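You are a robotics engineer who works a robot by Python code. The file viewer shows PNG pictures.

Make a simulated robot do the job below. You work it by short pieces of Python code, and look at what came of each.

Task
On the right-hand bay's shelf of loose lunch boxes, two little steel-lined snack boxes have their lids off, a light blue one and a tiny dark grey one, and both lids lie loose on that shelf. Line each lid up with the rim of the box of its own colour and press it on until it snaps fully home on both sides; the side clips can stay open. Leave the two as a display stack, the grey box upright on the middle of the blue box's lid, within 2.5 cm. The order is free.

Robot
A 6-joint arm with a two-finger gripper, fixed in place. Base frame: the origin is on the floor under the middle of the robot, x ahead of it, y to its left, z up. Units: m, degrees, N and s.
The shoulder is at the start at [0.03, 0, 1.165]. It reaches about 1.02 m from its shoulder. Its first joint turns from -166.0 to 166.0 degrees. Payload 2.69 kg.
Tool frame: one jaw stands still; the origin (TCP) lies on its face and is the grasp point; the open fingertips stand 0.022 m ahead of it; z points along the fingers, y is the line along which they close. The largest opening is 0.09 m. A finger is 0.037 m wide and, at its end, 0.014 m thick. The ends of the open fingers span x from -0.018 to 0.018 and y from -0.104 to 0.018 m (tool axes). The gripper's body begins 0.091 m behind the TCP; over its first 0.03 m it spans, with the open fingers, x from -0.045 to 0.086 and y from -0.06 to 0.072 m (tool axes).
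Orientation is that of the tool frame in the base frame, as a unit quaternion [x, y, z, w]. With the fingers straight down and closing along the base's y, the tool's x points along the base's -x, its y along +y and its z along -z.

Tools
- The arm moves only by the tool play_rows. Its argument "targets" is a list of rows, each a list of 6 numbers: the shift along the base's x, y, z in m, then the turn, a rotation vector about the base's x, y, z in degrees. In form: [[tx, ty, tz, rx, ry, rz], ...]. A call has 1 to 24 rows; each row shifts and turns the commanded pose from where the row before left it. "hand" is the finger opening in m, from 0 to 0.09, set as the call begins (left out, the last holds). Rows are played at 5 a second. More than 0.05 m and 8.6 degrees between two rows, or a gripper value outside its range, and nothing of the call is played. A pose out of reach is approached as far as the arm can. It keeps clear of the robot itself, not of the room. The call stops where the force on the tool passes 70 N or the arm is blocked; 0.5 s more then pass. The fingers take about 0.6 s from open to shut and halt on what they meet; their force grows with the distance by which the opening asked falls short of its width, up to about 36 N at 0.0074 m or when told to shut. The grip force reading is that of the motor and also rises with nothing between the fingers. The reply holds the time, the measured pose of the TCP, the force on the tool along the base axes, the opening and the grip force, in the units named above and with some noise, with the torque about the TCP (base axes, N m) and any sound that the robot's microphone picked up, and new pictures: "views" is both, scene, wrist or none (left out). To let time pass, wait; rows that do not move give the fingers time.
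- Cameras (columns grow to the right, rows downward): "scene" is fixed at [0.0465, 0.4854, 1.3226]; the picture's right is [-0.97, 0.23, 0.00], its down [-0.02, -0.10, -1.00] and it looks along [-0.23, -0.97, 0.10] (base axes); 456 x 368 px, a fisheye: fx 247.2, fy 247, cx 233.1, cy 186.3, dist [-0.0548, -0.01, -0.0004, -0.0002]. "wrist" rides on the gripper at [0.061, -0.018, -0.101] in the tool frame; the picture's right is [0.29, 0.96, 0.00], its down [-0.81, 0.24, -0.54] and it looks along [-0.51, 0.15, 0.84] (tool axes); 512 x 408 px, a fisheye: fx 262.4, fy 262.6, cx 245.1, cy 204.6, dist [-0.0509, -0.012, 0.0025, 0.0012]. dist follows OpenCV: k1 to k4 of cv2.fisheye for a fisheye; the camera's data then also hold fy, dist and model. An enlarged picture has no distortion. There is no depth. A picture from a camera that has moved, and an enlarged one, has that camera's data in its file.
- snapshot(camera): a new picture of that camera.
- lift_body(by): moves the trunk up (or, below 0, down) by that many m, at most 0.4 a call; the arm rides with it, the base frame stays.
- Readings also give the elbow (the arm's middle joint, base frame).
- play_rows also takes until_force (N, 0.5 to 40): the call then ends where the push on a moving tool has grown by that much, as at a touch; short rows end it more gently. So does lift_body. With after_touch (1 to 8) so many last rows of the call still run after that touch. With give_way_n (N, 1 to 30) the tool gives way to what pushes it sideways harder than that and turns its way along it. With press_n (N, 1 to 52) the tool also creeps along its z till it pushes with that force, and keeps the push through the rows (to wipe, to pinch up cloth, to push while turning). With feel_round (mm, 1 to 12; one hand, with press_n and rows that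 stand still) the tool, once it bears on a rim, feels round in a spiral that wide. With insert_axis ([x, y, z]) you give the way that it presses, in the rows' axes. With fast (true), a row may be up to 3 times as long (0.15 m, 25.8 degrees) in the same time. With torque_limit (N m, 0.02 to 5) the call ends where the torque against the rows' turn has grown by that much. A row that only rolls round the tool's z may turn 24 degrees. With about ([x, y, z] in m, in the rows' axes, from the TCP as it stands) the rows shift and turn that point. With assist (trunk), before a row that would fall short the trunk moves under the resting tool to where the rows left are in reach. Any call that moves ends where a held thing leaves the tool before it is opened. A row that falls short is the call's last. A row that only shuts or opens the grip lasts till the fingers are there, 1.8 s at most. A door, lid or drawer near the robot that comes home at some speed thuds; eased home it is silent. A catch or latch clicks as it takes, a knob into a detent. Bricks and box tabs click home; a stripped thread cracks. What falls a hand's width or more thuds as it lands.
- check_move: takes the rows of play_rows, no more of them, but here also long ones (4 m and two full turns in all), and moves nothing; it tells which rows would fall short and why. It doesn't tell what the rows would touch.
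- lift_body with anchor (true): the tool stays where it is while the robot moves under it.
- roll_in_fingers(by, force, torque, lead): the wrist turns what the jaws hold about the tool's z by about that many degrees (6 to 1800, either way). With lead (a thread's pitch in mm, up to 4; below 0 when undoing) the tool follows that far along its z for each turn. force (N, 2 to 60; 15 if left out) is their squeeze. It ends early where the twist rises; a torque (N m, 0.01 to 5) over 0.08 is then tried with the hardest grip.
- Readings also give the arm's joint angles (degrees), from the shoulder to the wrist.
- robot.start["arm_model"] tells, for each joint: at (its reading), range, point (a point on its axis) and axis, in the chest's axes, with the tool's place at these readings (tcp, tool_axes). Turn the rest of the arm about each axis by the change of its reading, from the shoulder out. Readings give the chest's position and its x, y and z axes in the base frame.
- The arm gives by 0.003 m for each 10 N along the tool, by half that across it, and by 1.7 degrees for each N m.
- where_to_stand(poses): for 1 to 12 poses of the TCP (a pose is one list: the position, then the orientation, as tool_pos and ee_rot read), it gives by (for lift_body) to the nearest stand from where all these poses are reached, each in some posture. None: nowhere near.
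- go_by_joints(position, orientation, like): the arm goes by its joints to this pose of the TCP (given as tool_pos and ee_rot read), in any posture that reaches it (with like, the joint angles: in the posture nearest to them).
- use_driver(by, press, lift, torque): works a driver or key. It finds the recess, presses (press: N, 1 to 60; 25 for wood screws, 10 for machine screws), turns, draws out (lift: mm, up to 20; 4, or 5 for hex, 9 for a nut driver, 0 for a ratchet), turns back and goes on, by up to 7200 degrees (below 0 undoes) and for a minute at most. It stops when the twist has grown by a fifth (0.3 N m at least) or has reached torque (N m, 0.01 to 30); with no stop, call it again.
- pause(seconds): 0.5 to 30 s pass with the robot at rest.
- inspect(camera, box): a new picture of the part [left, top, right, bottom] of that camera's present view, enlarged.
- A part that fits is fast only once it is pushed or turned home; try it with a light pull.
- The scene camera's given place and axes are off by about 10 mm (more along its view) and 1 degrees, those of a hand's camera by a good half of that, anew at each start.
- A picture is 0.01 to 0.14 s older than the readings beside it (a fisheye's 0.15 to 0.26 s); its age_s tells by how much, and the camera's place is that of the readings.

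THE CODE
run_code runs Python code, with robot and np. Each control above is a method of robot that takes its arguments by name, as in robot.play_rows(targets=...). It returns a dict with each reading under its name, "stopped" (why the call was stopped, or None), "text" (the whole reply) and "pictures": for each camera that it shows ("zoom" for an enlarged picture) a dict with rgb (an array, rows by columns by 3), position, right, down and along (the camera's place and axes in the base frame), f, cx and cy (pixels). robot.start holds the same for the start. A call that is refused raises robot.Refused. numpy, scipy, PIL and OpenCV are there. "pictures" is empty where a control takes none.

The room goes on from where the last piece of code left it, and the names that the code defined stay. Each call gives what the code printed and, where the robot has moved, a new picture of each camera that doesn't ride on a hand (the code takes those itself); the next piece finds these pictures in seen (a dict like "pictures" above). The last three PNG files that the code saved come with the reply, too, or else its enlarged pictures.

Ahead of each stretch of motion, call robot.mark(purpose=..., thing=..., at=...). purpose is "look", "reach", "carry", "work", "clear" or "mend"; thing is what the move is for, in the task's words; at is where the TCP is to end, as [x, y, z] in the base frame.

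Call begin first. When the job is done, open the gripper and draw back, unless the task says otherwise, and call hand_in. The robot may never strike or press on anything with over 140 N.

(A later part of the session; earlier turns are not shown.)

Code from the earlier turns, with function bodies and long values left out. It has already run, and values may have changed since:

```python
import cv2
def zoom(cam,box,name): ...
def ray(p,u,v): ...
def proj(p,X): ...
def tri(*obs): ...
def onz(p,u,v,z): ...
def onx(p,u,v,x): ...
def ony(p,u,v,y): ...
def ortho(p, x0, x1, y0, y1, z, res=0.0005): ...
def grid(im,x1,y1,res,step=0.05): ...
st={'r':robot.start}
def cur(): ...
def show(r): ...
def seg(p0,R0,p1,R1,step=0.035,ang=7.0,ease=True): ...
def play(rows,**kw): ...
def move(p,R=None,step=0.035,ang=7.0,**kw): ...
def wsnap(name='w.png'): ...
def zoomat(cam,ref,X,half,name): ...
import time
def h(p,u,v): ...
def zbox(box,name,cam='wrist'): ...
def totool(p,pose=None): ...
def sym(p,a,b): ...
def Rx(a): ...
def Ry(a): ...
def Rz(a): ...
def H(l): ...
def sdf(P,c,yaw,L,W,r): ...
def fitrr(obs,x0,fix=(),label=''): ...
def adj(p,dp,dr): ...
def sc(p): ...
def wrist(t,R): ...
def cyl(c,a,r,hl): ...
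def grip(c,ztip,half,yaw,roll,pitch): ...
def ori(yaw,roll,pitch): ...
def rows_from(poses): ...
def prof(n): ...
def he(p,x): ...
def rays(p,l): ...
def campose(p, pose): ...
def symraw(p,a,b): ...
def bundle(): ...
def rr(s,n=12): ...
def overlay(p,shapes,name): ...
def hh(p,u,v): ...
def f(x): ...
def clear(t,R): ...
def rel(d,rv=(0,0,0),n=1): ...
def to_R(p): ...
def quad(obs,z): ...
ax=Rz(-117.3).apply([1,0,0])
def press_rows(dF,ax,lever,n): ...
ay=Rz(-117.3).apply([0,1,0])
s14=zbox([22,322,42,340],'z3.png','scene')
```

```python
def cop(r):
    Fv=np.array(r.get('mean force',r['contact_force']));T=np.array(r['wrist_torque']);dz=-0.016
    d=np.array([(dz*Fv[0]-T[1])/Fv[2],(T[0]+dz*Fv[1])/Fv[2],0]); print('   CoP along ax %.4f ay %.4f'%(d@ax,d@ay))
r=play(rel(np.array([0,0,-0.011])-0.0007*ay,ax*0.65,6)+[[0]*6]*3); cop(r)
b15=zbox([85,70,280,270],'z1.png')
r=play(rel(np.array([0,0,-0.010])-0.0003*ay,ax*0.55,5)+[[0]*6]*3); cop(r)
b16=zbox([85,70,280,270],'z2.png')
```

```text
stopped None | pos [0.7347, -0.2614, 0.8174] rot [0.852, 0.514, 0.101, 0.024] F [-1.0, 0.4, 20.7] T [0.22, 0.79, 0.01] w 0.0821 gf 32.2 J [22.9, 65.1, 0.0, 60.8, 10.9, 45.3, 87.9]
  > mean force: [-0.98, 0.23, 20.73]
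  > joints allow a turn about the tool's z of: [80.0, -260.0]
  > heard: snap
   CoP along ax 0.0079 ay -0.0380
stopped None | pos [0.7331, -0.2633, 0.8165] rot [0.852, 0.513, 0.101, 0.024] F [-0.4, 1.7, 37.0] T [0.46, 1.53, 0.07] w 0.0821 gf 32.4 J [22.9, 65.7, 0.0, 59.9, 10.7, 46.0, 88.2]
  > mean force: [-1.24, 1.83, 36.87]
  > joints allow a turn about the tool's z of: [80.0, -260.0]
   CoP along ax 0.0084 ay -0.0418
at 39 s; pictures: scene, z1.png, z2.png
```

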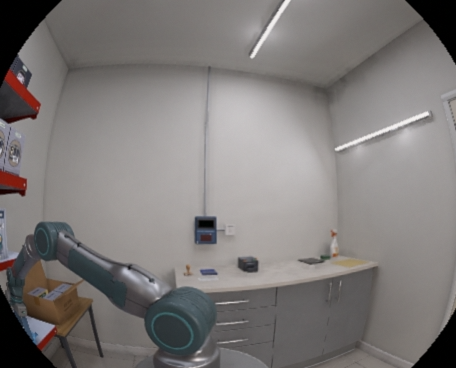

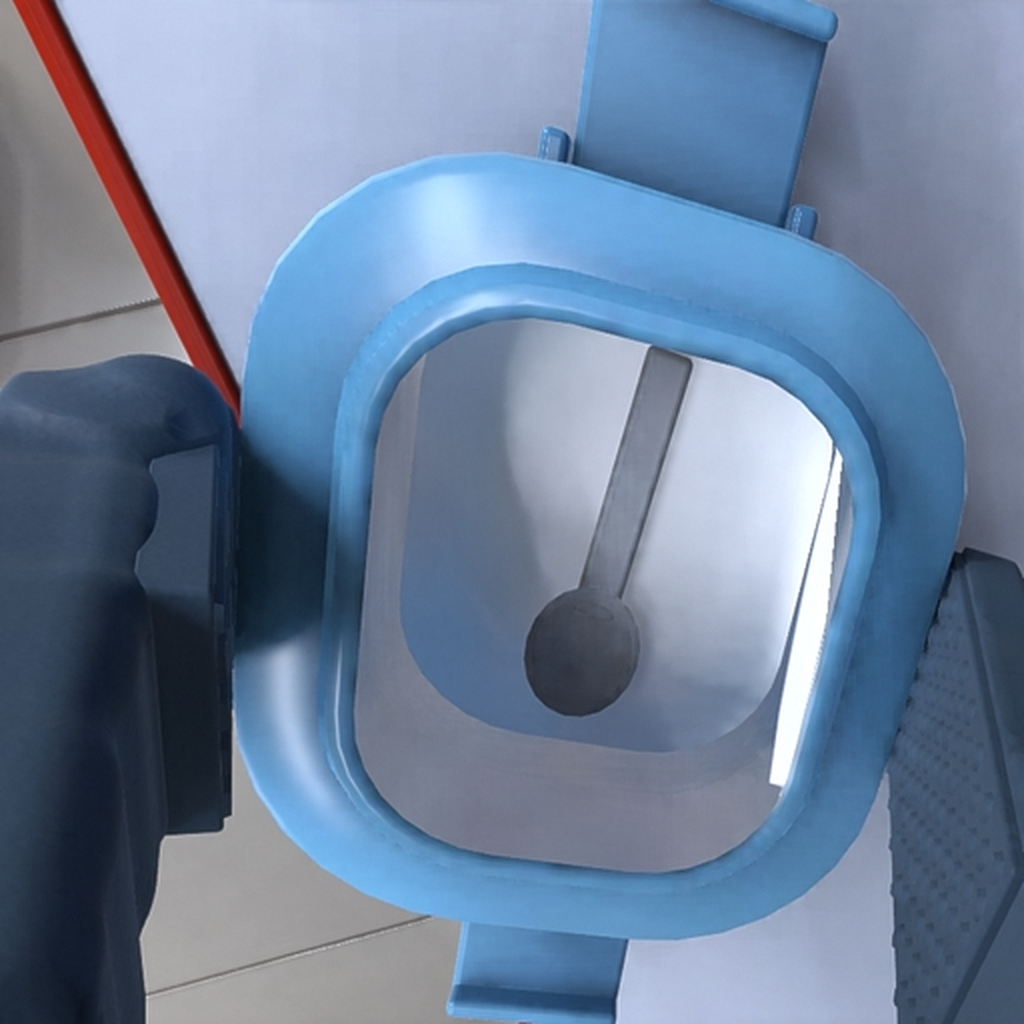

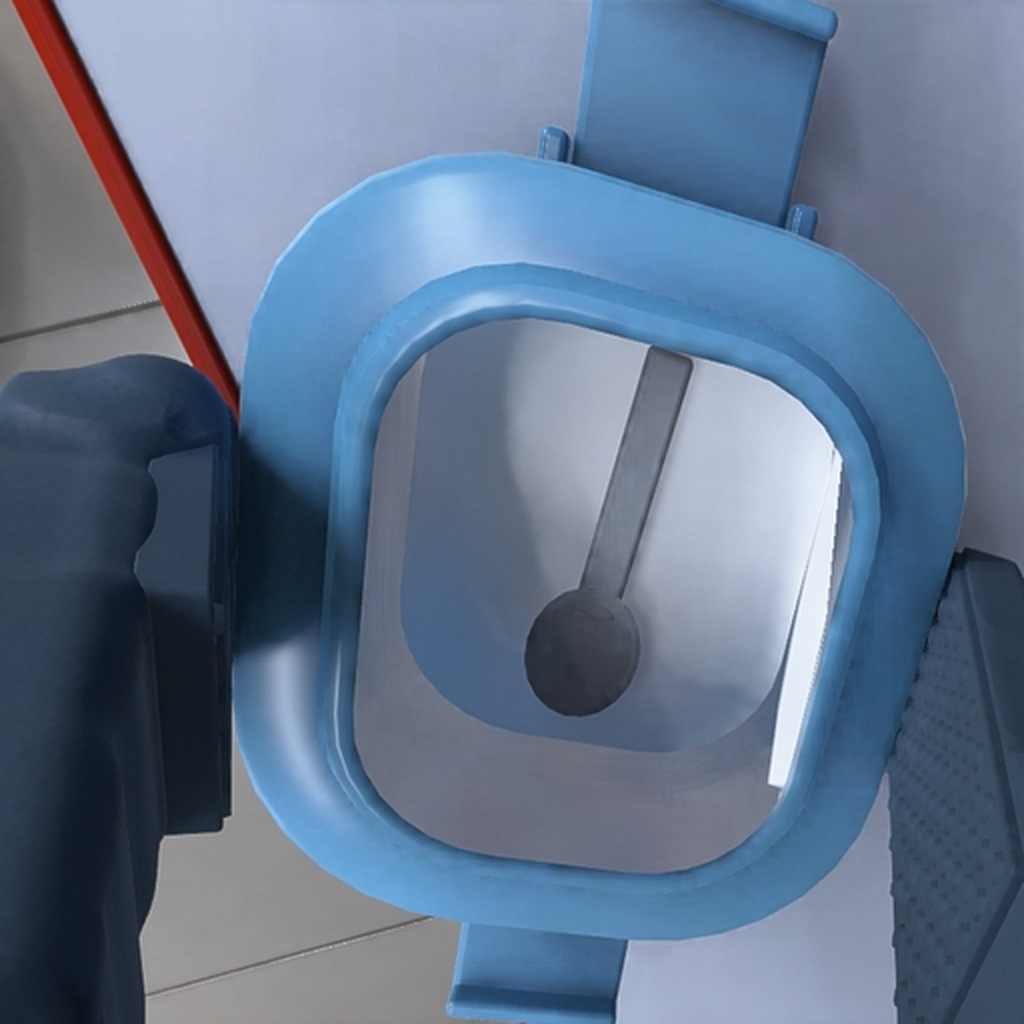

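```python
r=play(rel([0,0,0.020],-ax*1.2,7)+[[0]*6]*2); cop(r)
if 'pop' not in r['text']:
    robot.mark(purpose='work',thing='light blue lid',at=[0.734,-0.2626,0.824])
    r=play(rel([0,0,0.007],n=5)+[[0]*6]*3)
b17=zbox([85,70,280,270],'z1.png')
s17=zbox([22,322,42,340],'z3.png','scene')
```

```text
stopped None | pos [0.7348, -0.2604, 0.8173] rot [0.851, 0.514, 0.104, 0.028] F [-0.2, -1.3, 2.3] T [-0.01, 0.17, 0.08] w 0.0821 gf 31.3 J [22.9, 64.1, 0.0, 62.6, 11.1, 43.9, 87.6]
  > mean force: [0.02, -0.91, 2.72]
  > joints allow a turn about the tool's z of: [80.0, -260.0]
   CoP along ax 0.0272 ay -0.0564
stopped None | pos [0.7345, -0.2616, 0.8246] rot [0.852, 0.512, 0.106, 0.03] F [0.0, -0.4, -0.2] T [-0.03, 0.02, -0.03] w 0.0821 gf 33.0 J [22.8, 63.3, 0.0, 63.4, 11.4, 43.6, 87.5]
  > mean force: [-0.06, 0.05, -0.08]
  > joints allow a turn about the tool's z of: [80.0, -260.0]
  > heard: pop
at 43 s; pictures: scene, z1.png, z3.png
```

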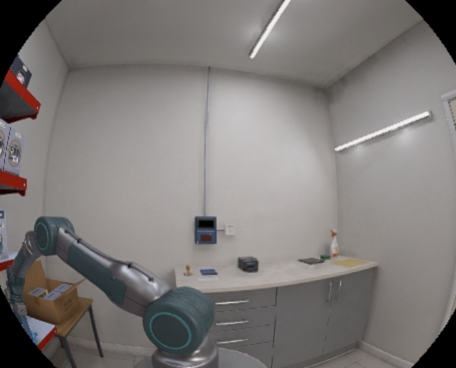

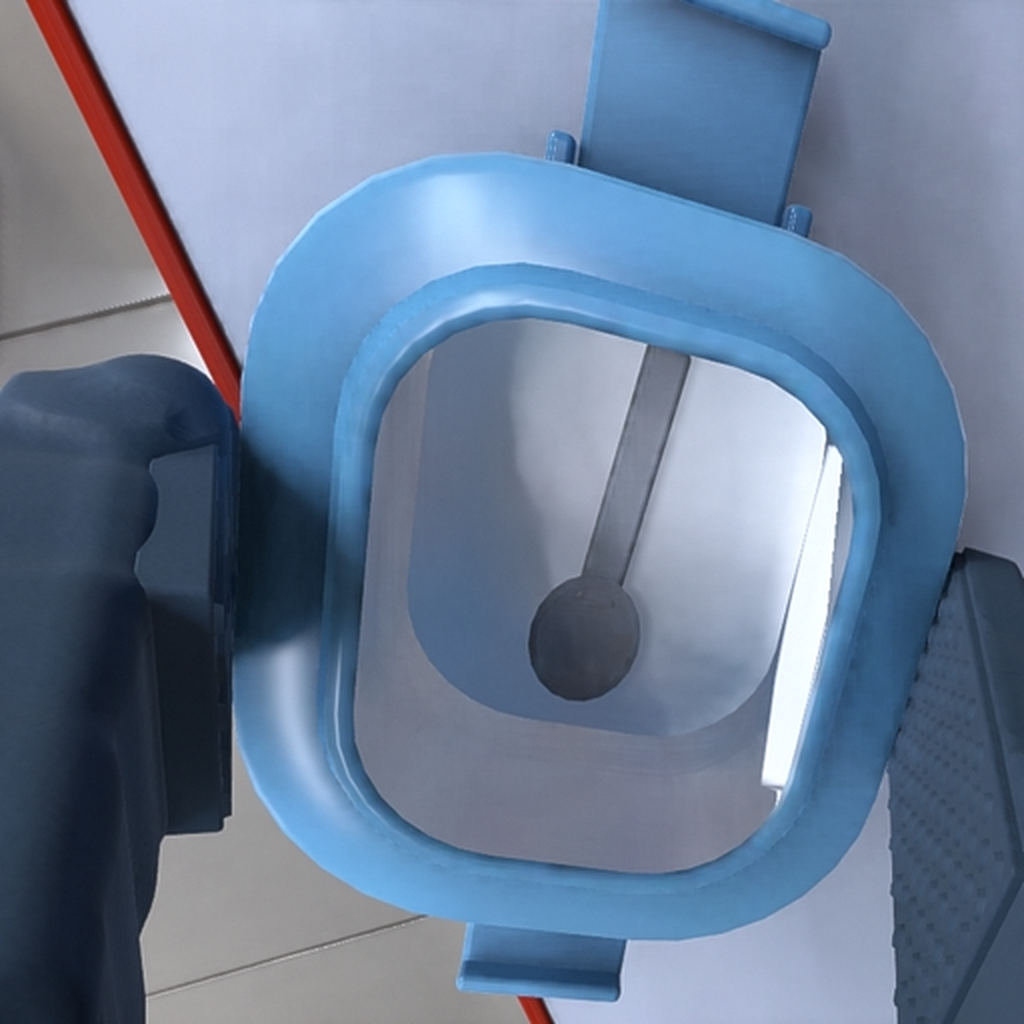

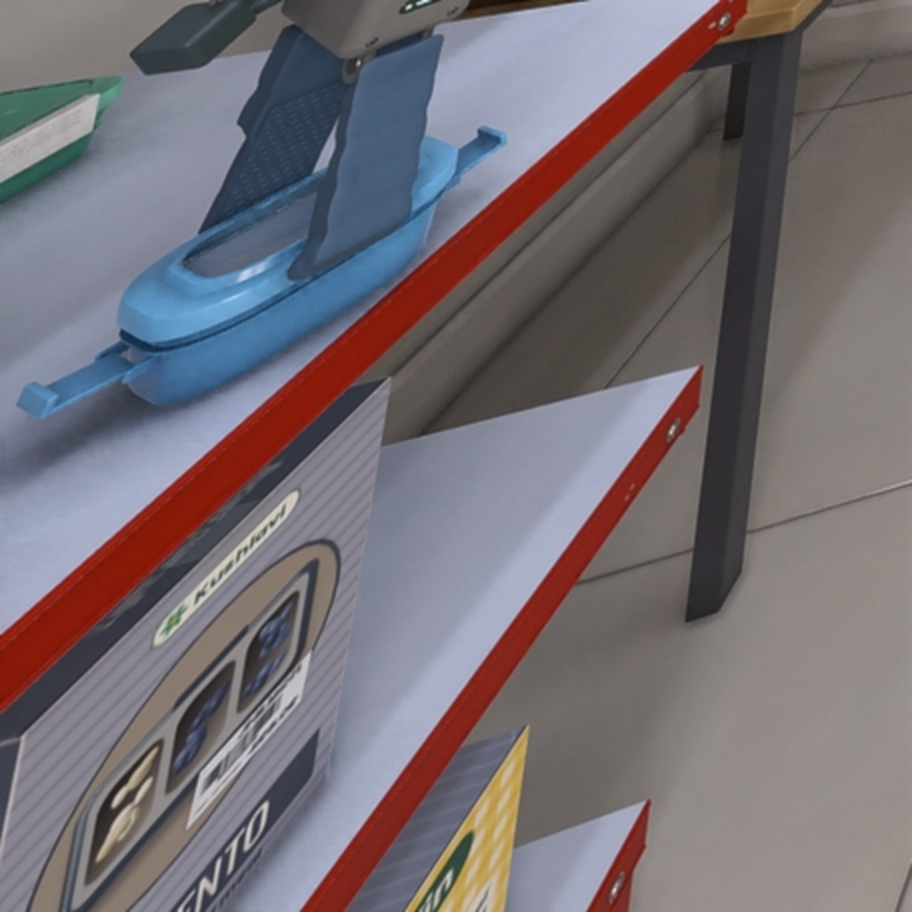

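```python
robot.mark(purpose='mend',thing='light blue lid',at=[0.7345,-0.2616,0.845])
r=play(rel([0,0,0.021],n=3)+[[0]*6])
robot.mark(purpose='work',thing='light blue lid',at=[0.7345,-0.2605,0.817])
r=play(rel([0,0,-0.016],n=3)+[[0,0,-0.003,0,0,0]]*3+[[0,0,-0.002,0,0,0]]*5,until_force=5); cop(r)
acc=np.zeros(6)
def pstep(dz,roll,pit,n=3):
    global acc
    rows=rel([0,0,dz],ax*roll+ay*pit,n); acc=acc+np.sum(rows,0)
    r=play(rows+[[0]*6]*2); cop(r); return r
print(ax,ay,np.cross(ay,-ax))
r=pstep(-0.007,0.42,0)
r=pstep(-0.007,0.42,-0.3)
b18=zbox([85,70,280,270],'z1.png')
```

```text
stopped None | pos [0.7324, -0.2619, 0.8446] rot [0.852, 0.511, 0.106, 0.03] F [0.9, -0.6, -0.4] T [0.04, 0.03, 0.01] w 0.0821 gf 32.2 J [22.9, 61.3, 0.0, 64.0, 11.1, 45.0, 87.8]
  > joints allow a turn about the tool's z of: [80.0, -260.0]
stopped stopped in row 10: the force on the tool changed by as much as was asked; the commanded pose now lies on the row's line, as far along as the tool got | pos [0.7333, -0.2616, 0.8173] rot [0.852, 0.512, 0.103, 0.027] F [0.0, 0.0, 0.9] T [-0.02, 0.11, 0.03] w 0.0821 gf 31.7 J [22.9, 64.2, 0.0, 62.5, 11.1, 44.1, 87.7]
  > joints allow a turn about the tool's z of: [80.0, -260.0]
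  > heard: snap
  > stopped in row 10: the force on the tool changed by as much as was asked; the commanded pose now lies on the row's line, as far along as the tool got
   CoP along ax 0.0758 ay -0.0984
[-0.45864955 -0.88861723  0.        ] [ 0.88861723 -0.45864955  0.        ] [0. 0. 1.]
stopped None | pos [0.7334, -0.2627, 0.8164] rot [0.853, 0.511, 0.101, 0.024] F [1.3, 2.3, 13.1] T [0.18, 0.6, -0.06] w 0.0821 gf 31.9 J [22.9, 64.8, 0.0, 61.4, 11.0, 45.0, 88.1]
  > mean force: [1.76, 1.56, 13.21]
  > joints allow a turn about the tool's z of: [80.0, -260.0]
   CoP along ax 0.0114 ay -0.0476
stopped None | pos [0.7335, -0.2626, 0.8163] rot [0.853, 0.512, 0.1, 0.025] F [-1.7, 0.6, 27.7] T [0.44, 1.1, -0.2] w 0.0821 gf 32.3 J [22.8, 65.2, 0.0, 60.6, 10.5, 45.5, 88.4]
  > mean force: [-1.34, 0.74, 26.14]
  > joints allow a turn about the tool's z of: [80.0, -260.0]
   CoP along ax 0.0044 ay -0.0442
at 49 s; pictures: scene, z1.png
```

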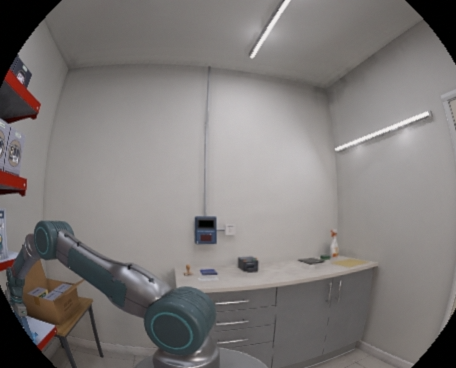

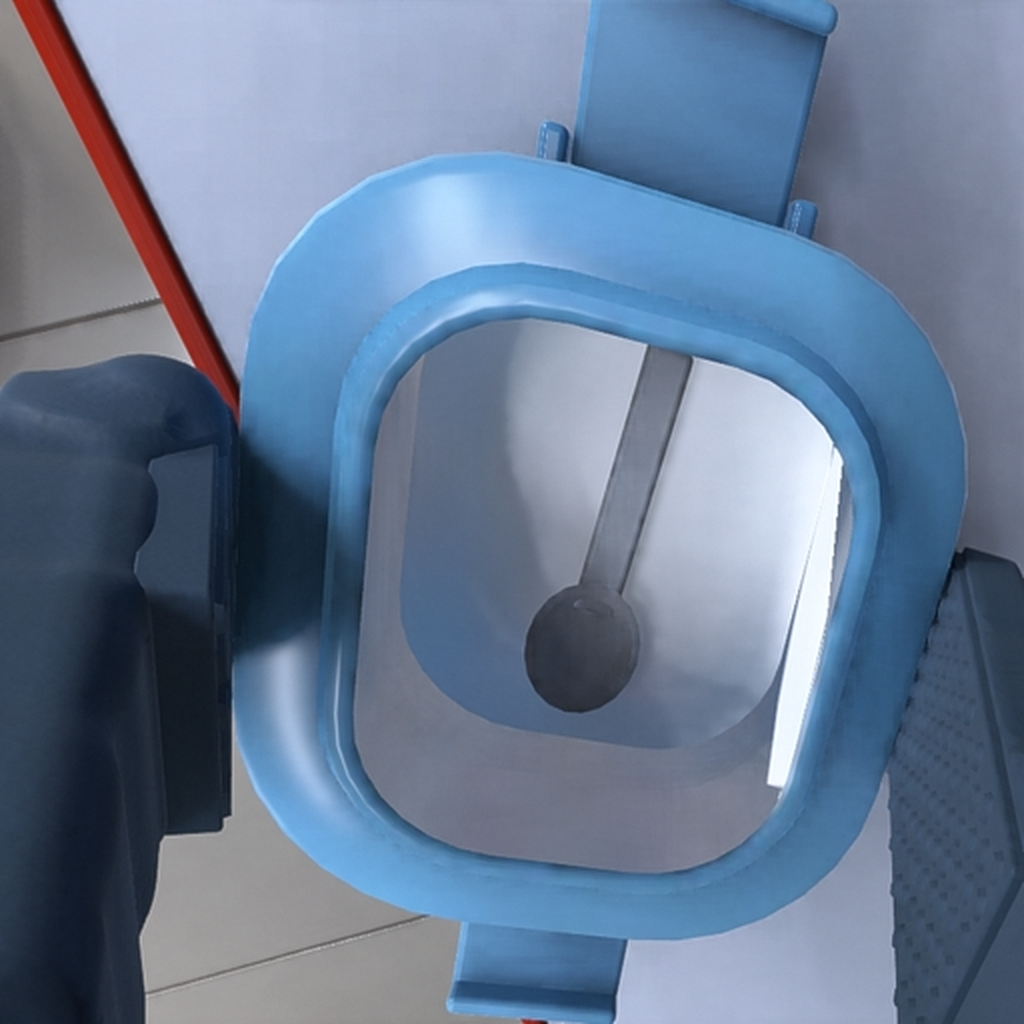

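```python
r=pstep(-0.006,0.25,-0.9,4)
r=pstep(-0.002,0.1,-0.9,4)
b19=zbox([85,70,280,270],'z1.png')
s19=zbox([22,322,42,340],'z3.png','scene')
```

```text
stopped None | pos [0.7336, -0.2626, 0.8159] rot [0.854, 0.512, 0.093, 0.028] F [-0.1, 2.6, 33.9] T [0.46, 1.33, -0.04] w 0.0821 gf 32.4 J [22.5, 65.6, 0.0, 60.0, 9.2, 45.9, 89.6]
  > mean force: [-0.46, 3.12, 35.0]
  > joints allow a turn about the tool's z of: [80.0, -260.0]
   CoP along ax 0.0069 ay -0.0390
stopped None | pos [0.7346, -0.2626, 0.816] rot [0.853, 0.513, 0.084, 0.031] F [-1.6, 2.9, 37.7] T [0.57, 1.63, -0.17] w 0.0821 gf 32.4 J [22.2, 65.8, 0.0, 59.6, 7.7, 46.1, 90.8]
  > mean force: [-1.15, 4.23, 37.96]
  > joints allow a turn about the tool's z of: [80.0, -260.0]
   CoP along ax 0.0077 ay -0.0438
at 51 s; pictures: scene, z1.png, z3.png
```

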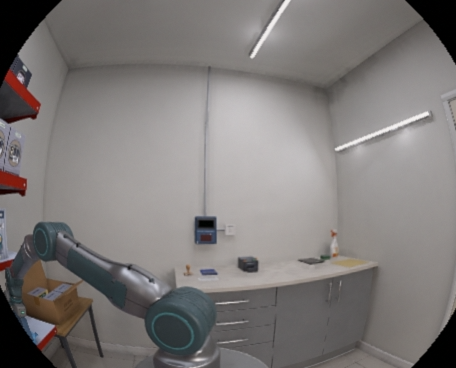

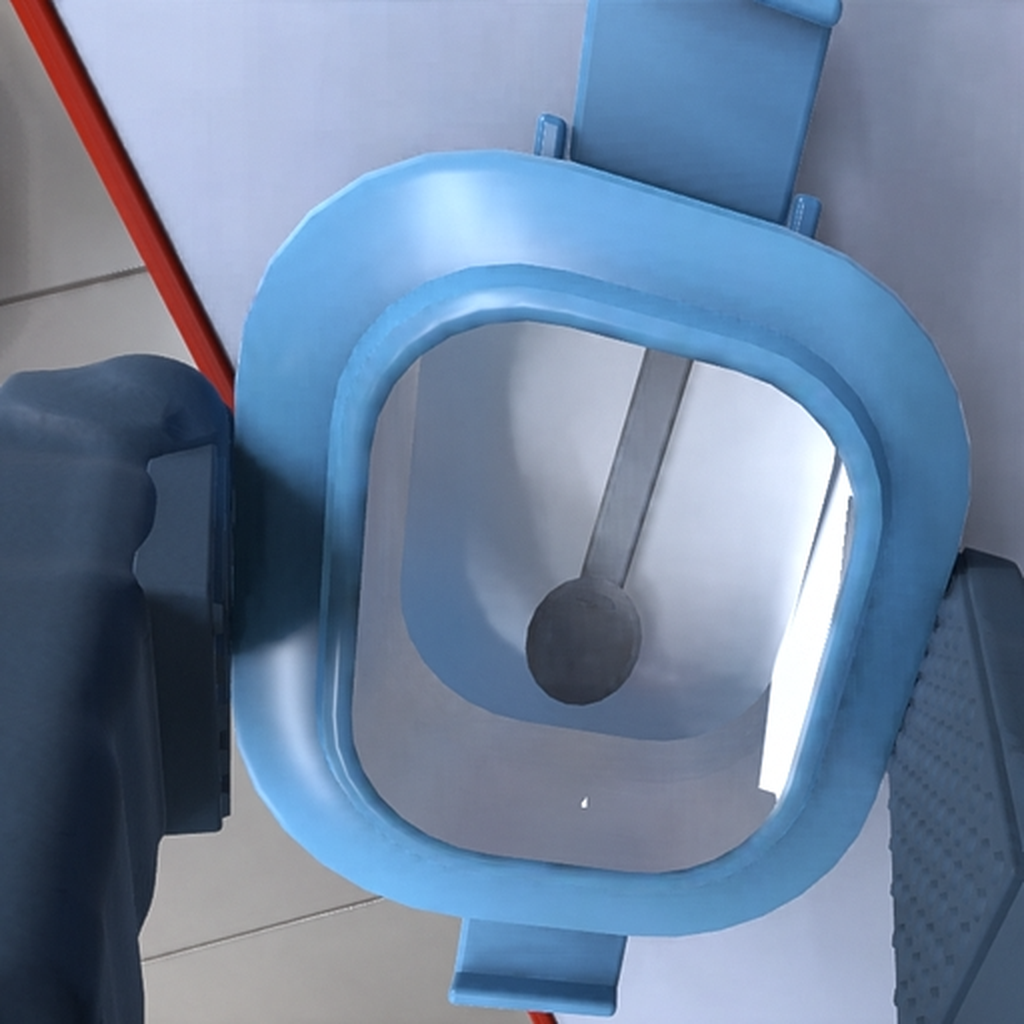

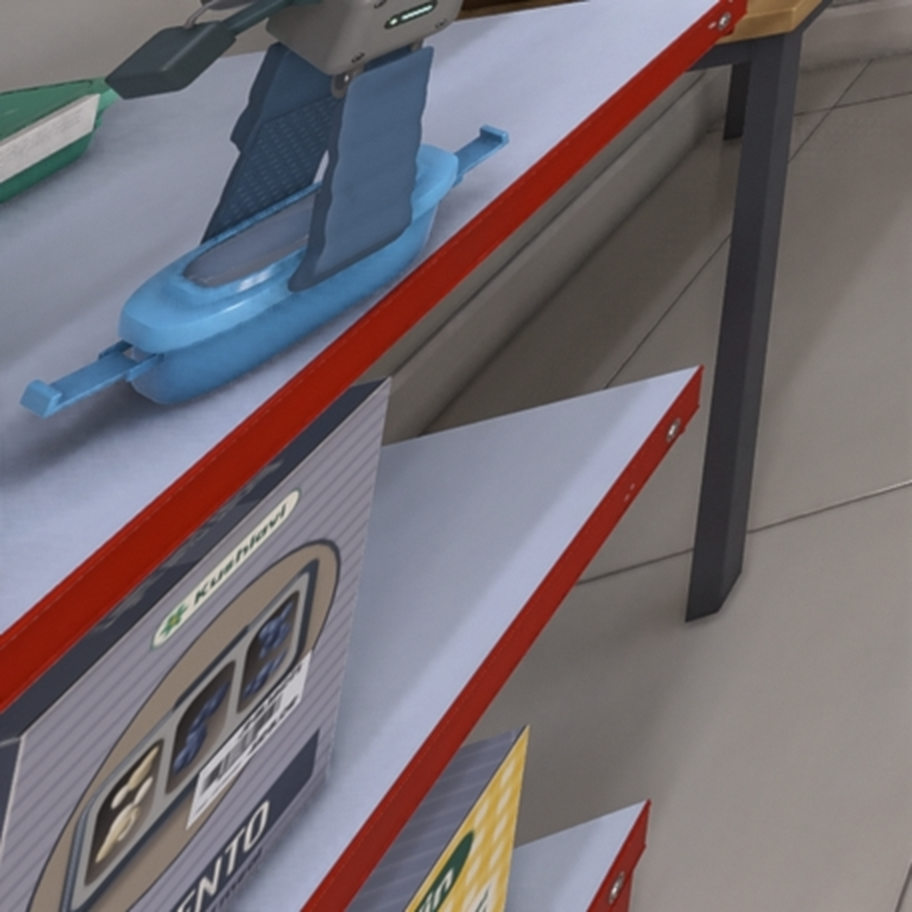

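```python
r=pstep(0.0,-1.2,1.0,4)
r=pstep(0.002,-0.9,1.1,4)
print(acc)
b20=zbox([85,70,280,270],'z1.png')
s20=zbox([22,322,42,340],'z3.png','scene')
```

```text
stopped None | pos [0.7342, -0.2626, 0.8146] rot [0.854, 0.512, 0.084, 0.022] F [-0.7, 1.2, 35.7] T [0.28, 1.46, 0.04] w 0.0826 gf 33.5 J [22.4, 66.5, 0.0, 58.2, 8.3, 47.8, 90.5]
  > mean force: [-0.15, 0.52, 35.95]
  > joints allow a turn about the tool's z of: [80.0, -260.0]
   CoP along ax 0.0119 ay -0.0395
stopped None | pos [0.7343, -0.2628, 0.8143] rot [0.854, 0.512, 0.091, 0.015] F [-0.6, -1.0, 29.4] T [0.15, 1.21, 0.05] w 0.0826 gf 33.5 J [22.8, 66.6, 0.0, 57.9, 9.9, 48.3, 89.2]
  > mean force: [-0.95, -0.89, 29.95]
  > joints allow a turn about the tool's z of: [80.0, -260.0]
   CoP along ax 0.0134 ay -0.0380
[ 0.          0.         -0.02        0.41737109  0.80864168  0.        ]
at 54 s; pictures: scene, z1.png, z3.png
```

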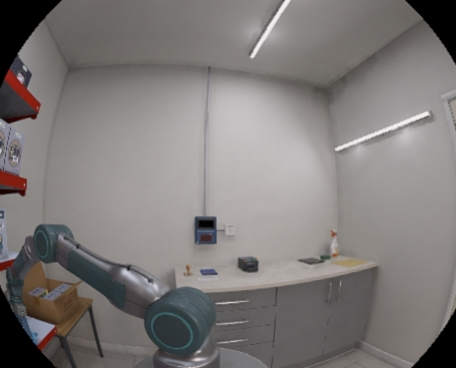

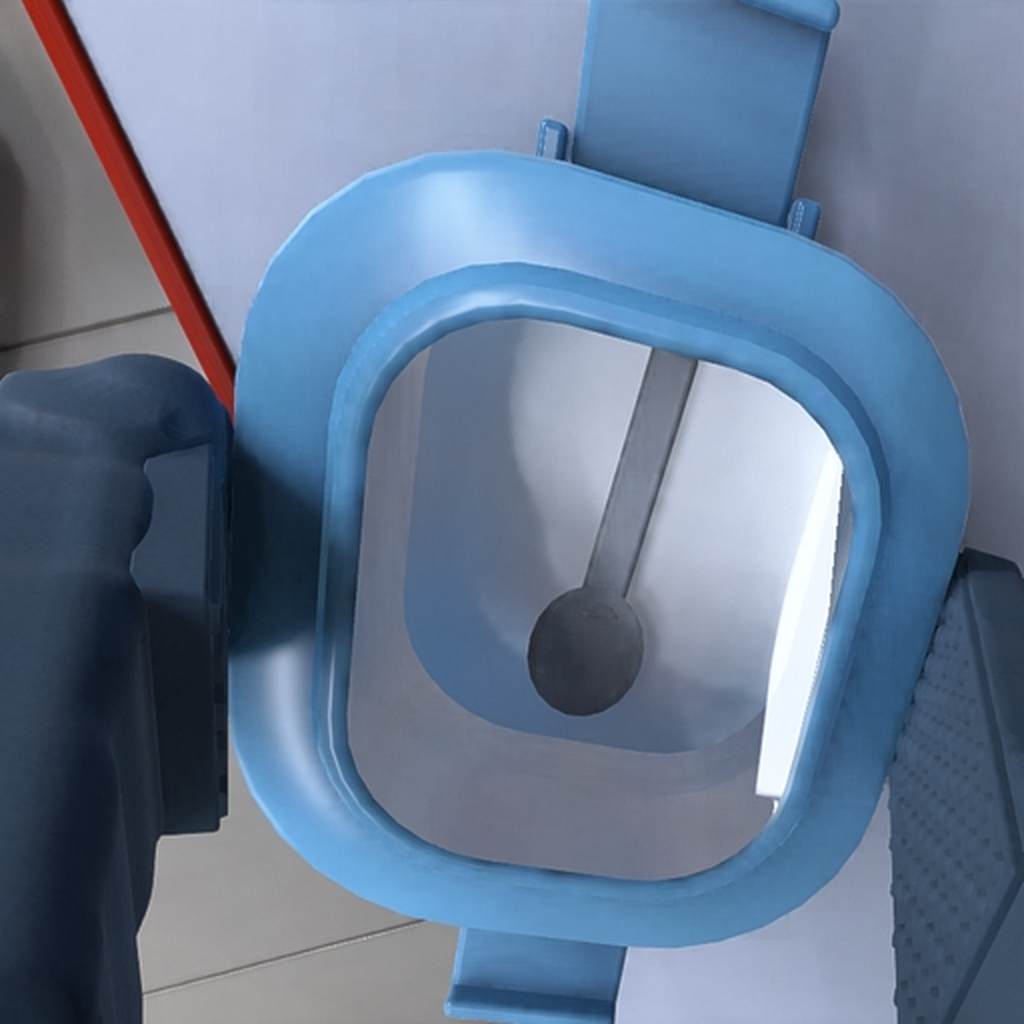

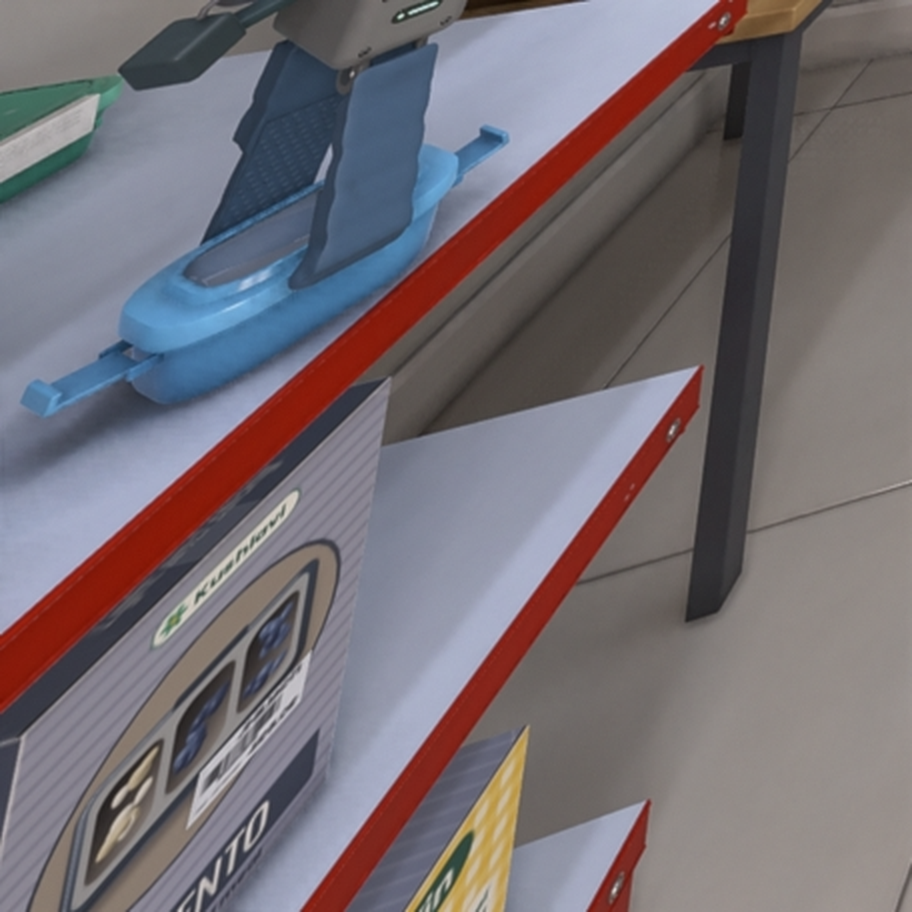

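```python
r=pstep(0.0155,-0.6,0,6)
bb=[zbox([85,70,280,270],'z1.png')]
robot.mark(purpose='work',thing='light blue lid',at=[0.7345,-0.262,0.820])
for i in range(3):
    r=pstep(0.002,0,0,2); bb.append(zbox([85,70,280,270],'z2.png'))
    if 'pop' in r['text']: break
s21=zbox([22,322,42,340],'z3.png','scene')
def shift(a,b,box):
    x0,y0,x1,y1=[v//2 for v in box]
    A=cv2.cvtColor(a['rgb'],cv2.COLOR_RGB2GRAY)[y0:y1,x0:x1].astype(np.float32);B=cv2.cvtColor(b['rgb'],cv2.COLOR_RGB2GRAY)[y0:y1,x0:x1].astype(np.float32)
    return np.round(np.array(cv2.phaseCorrelate(A,B,cv2.createHanningWindow(A.shape[::-1],cv2.CV_32F))[0])*2,1)
for b in bb: print('spoon',shift(b20,b,(480,540,700,760)),'lid',shift(b20,b,(680,780,900,1000)))
```

```text
stopped None | pos [0.7333, -0.2619, 0.8144] rot [0.853, 0.512, 0.097, 0.017] F [1.4, 0.2, 3.7] T [0.01, 0.27, 0.01] w 0.0826 gf 33.3 J [23.0, 65.3, 0.0, 60.3, 11.0, 46.5, 88.0]
  > mean force: [1.14, -0.18, 4.0]
  > joints allow a turn about the tool's z of: [80.0, -260.0]
   CoP along ax 0.0302 ay -0.0655
stopped None | pos [0.7332, -0.2613, 0.8157] rot [0.853, 0.512, 0.098, 0.016] F [0.1, -0.5, 1.2] T [-0.02, -0.03, 0.0] w 0.0826 gf 33.3 J [23.0, 65.1, 0.0, 60.7, 11.2, 46.3, 87.9]
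  > mean force: [0.34, -0.44, 0.38]
  > joints allow a turn about the tool's z of: [80.0, -260.0]
  > heard: pop
   CoP along ax 0.0007 ay 0.0731
spoon [-0.1  1.5] lid [-0.1 -0.2]
spoon [-0.   1.5] lid [-0.4  0. ]
at 57 s; pictures: scene, z1.png, z2.png, z3.png
```

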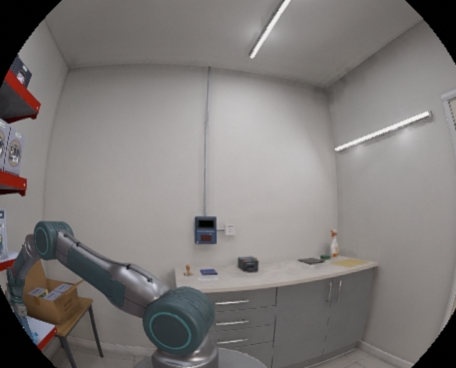

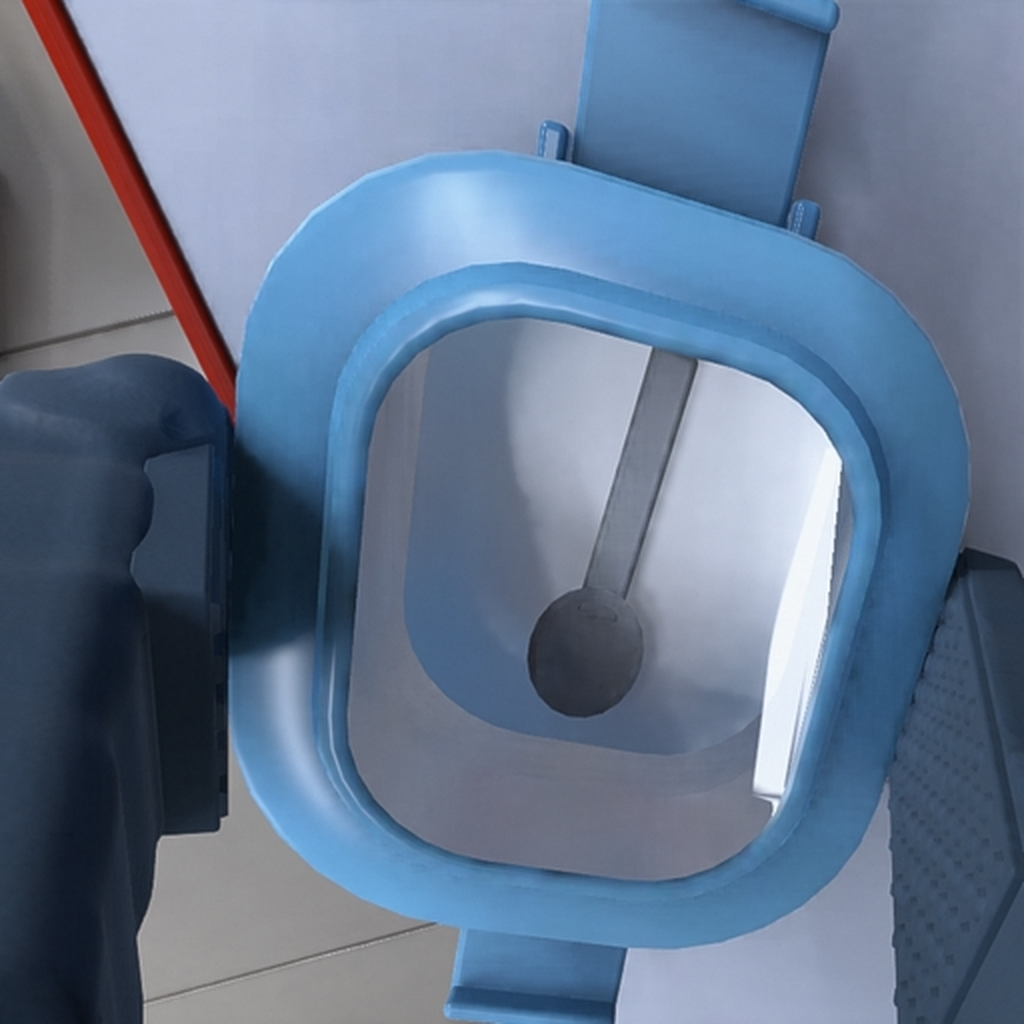

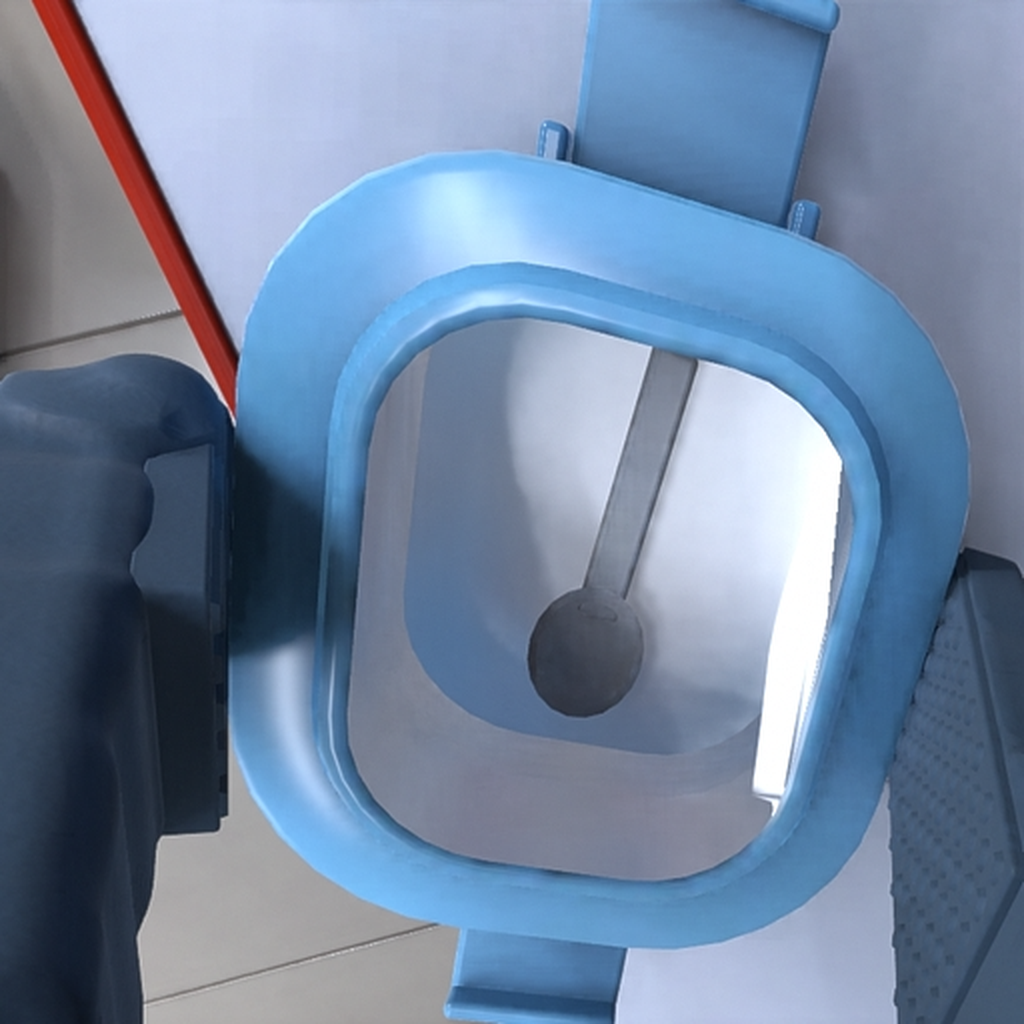

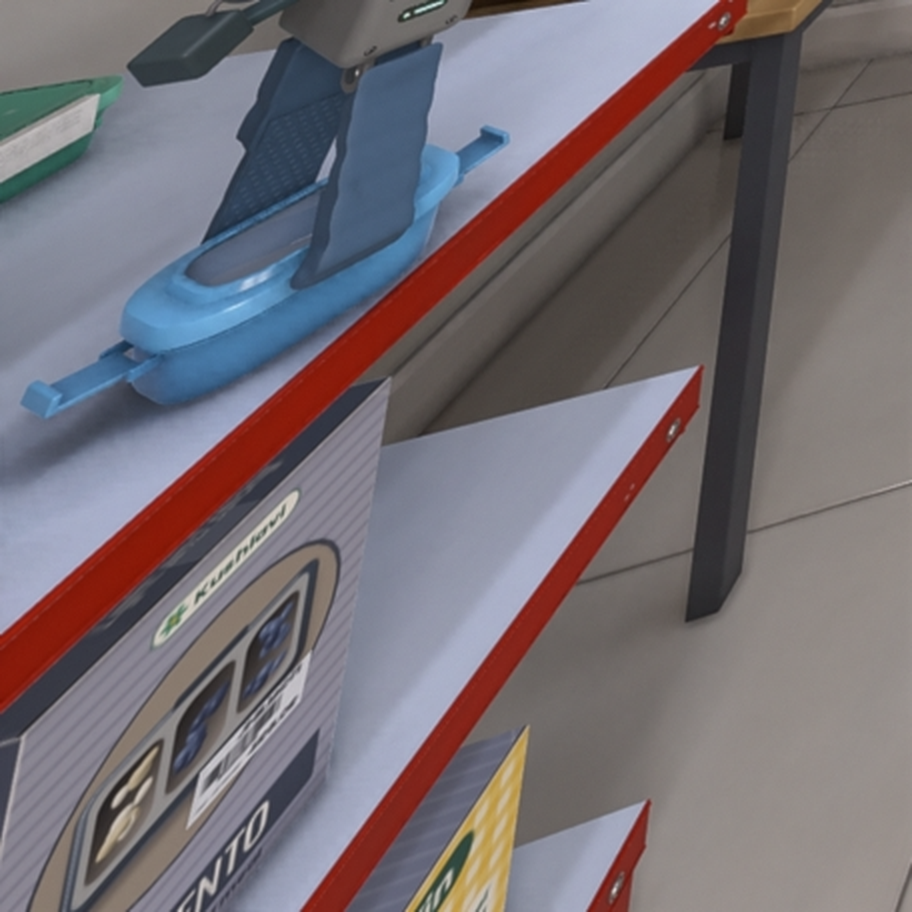

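```python
r=robot.pause(seconds=1.0); st['r']=r; show(r)
b22=zbox([85,70,280,270],'z1.png'); s22=zbox([22,322,42,340],'z2.png','scene')
def ecc(a,b,box):
    x0,y0,x1,y1=[v//2 for v in box]
    A=cv2.cvtColor(a['rgb'],cv2.COLOR_RGB2GRAY)[y0:y1,x0:x1].astype(np.float32);B=cv2.cvtColor(b['rgb'],cv2.COLOR_RGB2GRAY).astype(np.float32)
    M=np.array([[1,0,x0],[0,1,y0]],np.float32)
    try: c,M=cv2.findTransformECC(A,B,M,cv2.MOTION_TRANSLATION,(3,100,1e-5),None,3)
    except Exception: return None
    return ((M[:,2]-[x0,y0])*2).round(1)
for nm,b in (('loaded',b20),('4N',bb[0]),('pop',bb[1]),('now',b22)):
    print(nm,'spoon',ecc(b20,b,(510,570,660,730)),'nearclip',ecc(b20,b,(600,970,640,1010)),'farpin',ecc(b20,b,(530,110,580,148)),'lid',ecc(b20,b,(780,860,880,950)),'edge',ecc(b20,b,(100,250,230,350)))
for nm,s in (('seat2',s14),('pop2',s17),('38N',s19),('30N',s20),('pop3',s21),('now',s22)):
    print(nm,'clipL',ecc(s19,s,(14,372,70,424)),'clipR',ecc(s19,s,(472,116,516,152)),'lidL',ecc(s19,s,(110,280,150,335)),'lidR',ecc(s19,s,(432,136,462,160)),'bottom',ecc(s19,s,(140,385,200,415)))
```

```text
stopped None | pos [0.7333, -0.2614, 0.8159] rot [0.853, 0.512, 0.098, 0.016] F [0.2, 0.2, 0.6] T [0.05, -0.02, 0.0] w 0.0826 gf 33.3 J [23.0, 65.1, 0.0, 60.7, 11.2, 46.3, 87.9]
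  > mean force: [0.08, 0.25, 0.23]
loaded spoon [ 0. -0.] nearclip [-0.  0.] farpin [-0. -0.] lid [ 0.1 -0. ] edge [-0.  0.]
4N spoon [-0.6  1.8] nearclip [0.1 1.5] farpin [0.5 1.1] lid [0.2 0.8] edge [1.9 4.1]
pop spoon [-0.5  1.7] nearclip [0.1 1.3] farpin [0.7 1. ] lid [0.2 0.8] edge [10.   3.8]
now spoon [-1.5  2.2] nearclip [0.6 0.5] farpin [1.  4.5] lid [0.3 0.8] edge [7.6 4.9]
seat2 clipL [ 2.1 -2.2] clipR [ 0.7 -1.5] lidL [-0.7 -0. ] lidR [-0.7 -0.5] bottom [ 2.1 -2.1]
pop2 clipL [-3.4  1.8] clipR [-2.1  0.8] lidL [ -1.7 -10.2] lidR [ 3.  -3.3] bottom [-3.   1.7]
38N clipL [-0. -0.] clipR [ 0.  -0.1] lidL [-0.   0.1] lidR [-0.  -0.3] bottom [-0.  -0.1]
30N clipL [ 0.1 -0.2] clipR [ 0.3 -0.1] lidL [ 0.4 -0.2] lidR [ 0.  -0.4] bottom [ 0.1 -0.4]
pop3 clipL [0.6 0.8] clipR [0.8 0.3] lidL [ 1.5 -1. ] lidR [ 1.3 -0.4] bottom [1.1 0.7]
now clipL [0.3 1.1] clipR [0.6 0.4] lidL [ 0.5 -1.2] lidR [ 0.8 -0. ] bottom [1.  0.7]
at 58 s; pictures: scene, z1.png, z2.png
```

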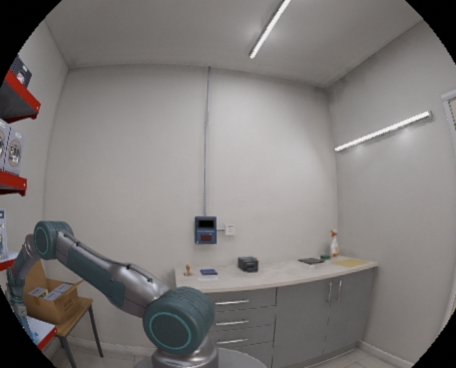

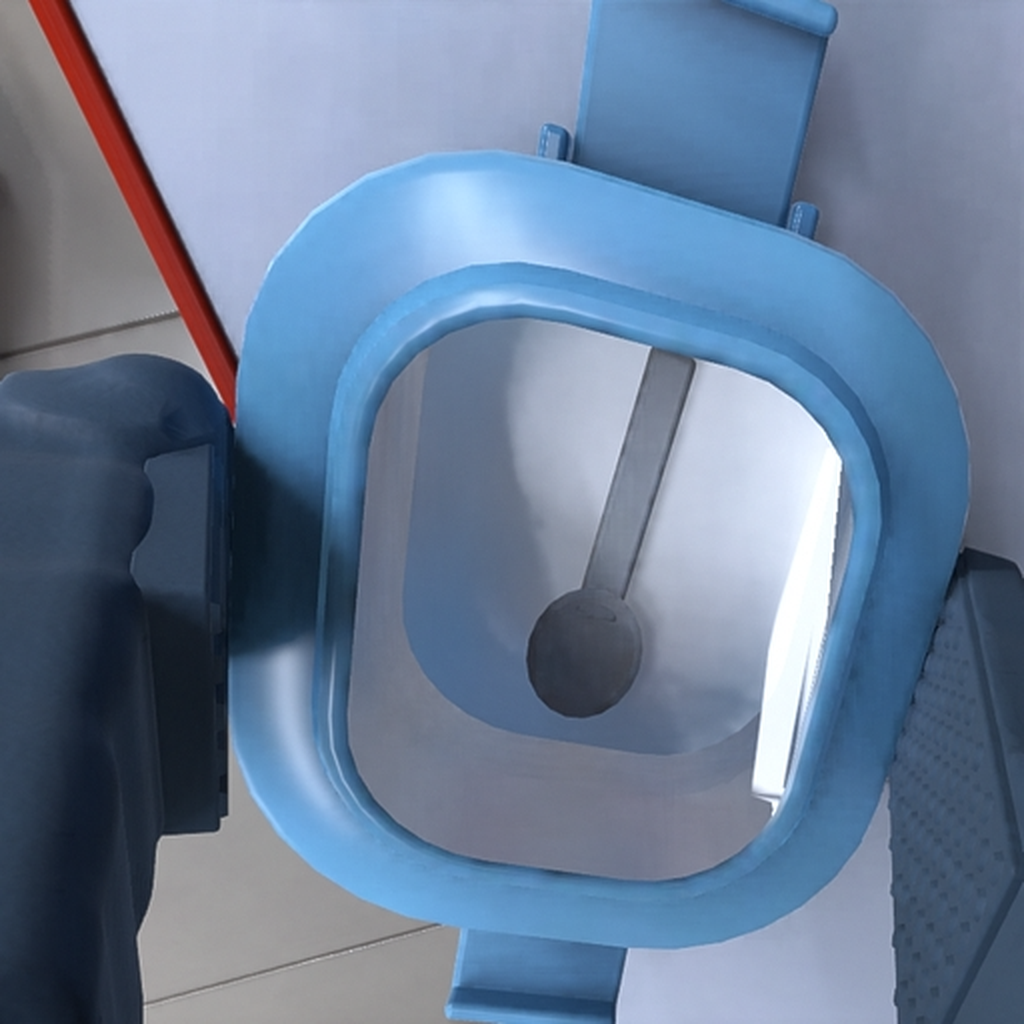

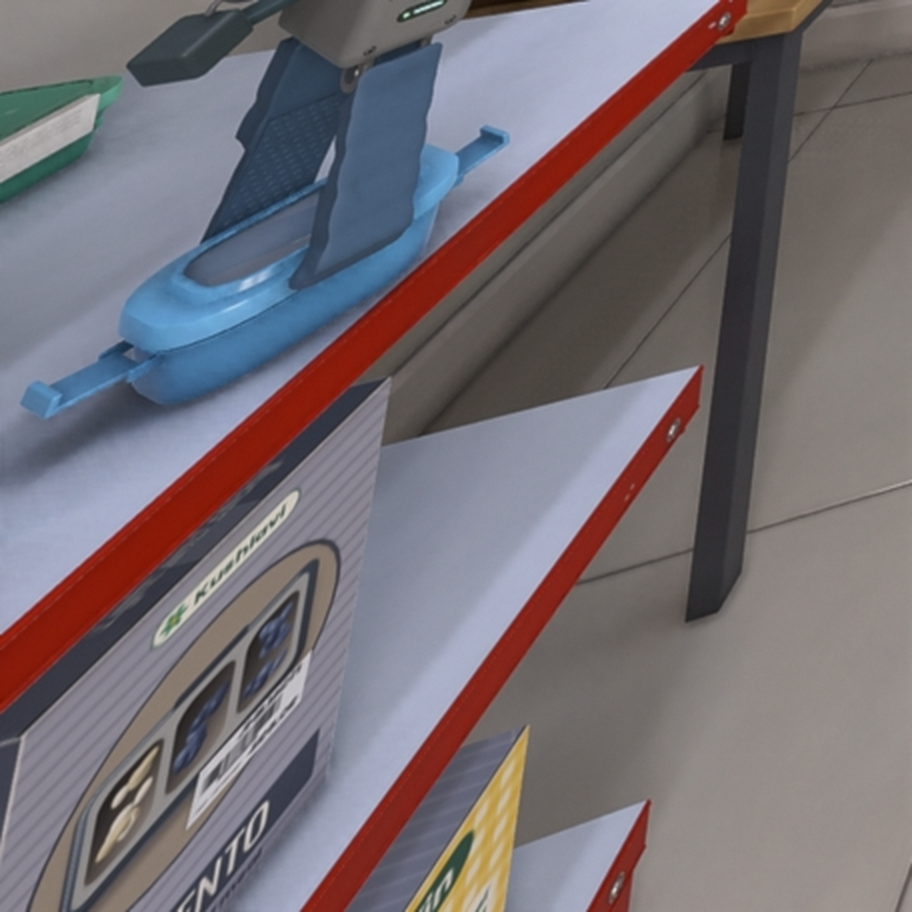

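```python
robot.mark(purpose='mend',thing='light blue lid',at=[0.7333,-0.2614,0.815])
t,R=cur(); print(clear(t,R),clear(t+[-0.006,0,0.03],R),clear(t+[-0.014,0,0.052],R))
r=play([[0,0,0.005,0,0,0],[0,0,0.010,0,0,0],[-0.005,0,0.014,0,0,0],[-0.006,0,0.014,0,0,0],[-0.003,0,0.009,0,0,0],[0]*6,[0]*6,[0.004,0,-0.010,0,0,0],[0.006,0,-0.014,0,0,0],[0.004,0,-0.010,0,0,0],[0,0,-0.005,0,0,0]])
t1=cur()[0]; d=np.array([0.7336,-0.2617,0])-t1; d[2]=0; print(d)
r=play(rel(np.r_[d[:2]*0.7,-0.003])+[[0,0,-0.003,0,0,0]]*2+[[0,0,-0.001,0,0,0]]*9,until_force=2)
time.sleep(0.3)
b23=zbox([85,70,280,270],'z1.png'); s23=zbox([22,322,42,340],'z2.png','scene')
```

```text
(0.0083, 0.718) (0.0127, 0.711) (0.0206, 0.703)
stopped None | pos [0.7335, -0.2618, 0.8286] rot [0.853, 0.512, 0.098, 0.017] F [0.3, 0.5, -0.5] T [0.01, -0.02, -0.03] w 0.0826 gf 33.5 J [23.0, 64.0, 0.0, 61.1, 11.0, 47.0, 88.1]
  > joints allow a turn about the tool's z of: [80.0, -260.0]
[0.0001 0.0001 0.    ]
stopped stopped in row 9: the force on the tool changed by as much as was asked; the commanded pose now lies on the row's line, as far along as the tool got | pos [0.7336, -0.2613, 0.8138] rot [0.854, 0.511, 0.097, 0.015] F [0.1, -0.3, 0.2] T [-0.02, 0.03, 0.03] w 0.0826 gf 33.1 J [22.9, 65.3, 0.0, 60.4, 11.0, 46.5, 88.0]
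  > joints allow a turn about the tool's z of: [80.0, -260.0]
  > heard: snap
  > stopped in row 9: the force on the tool changed by as much as was asked; the commanded pose now lies on the row's line, as far along as the tool got
at 63 s; pictures: scene, z1.png, z2.png
```

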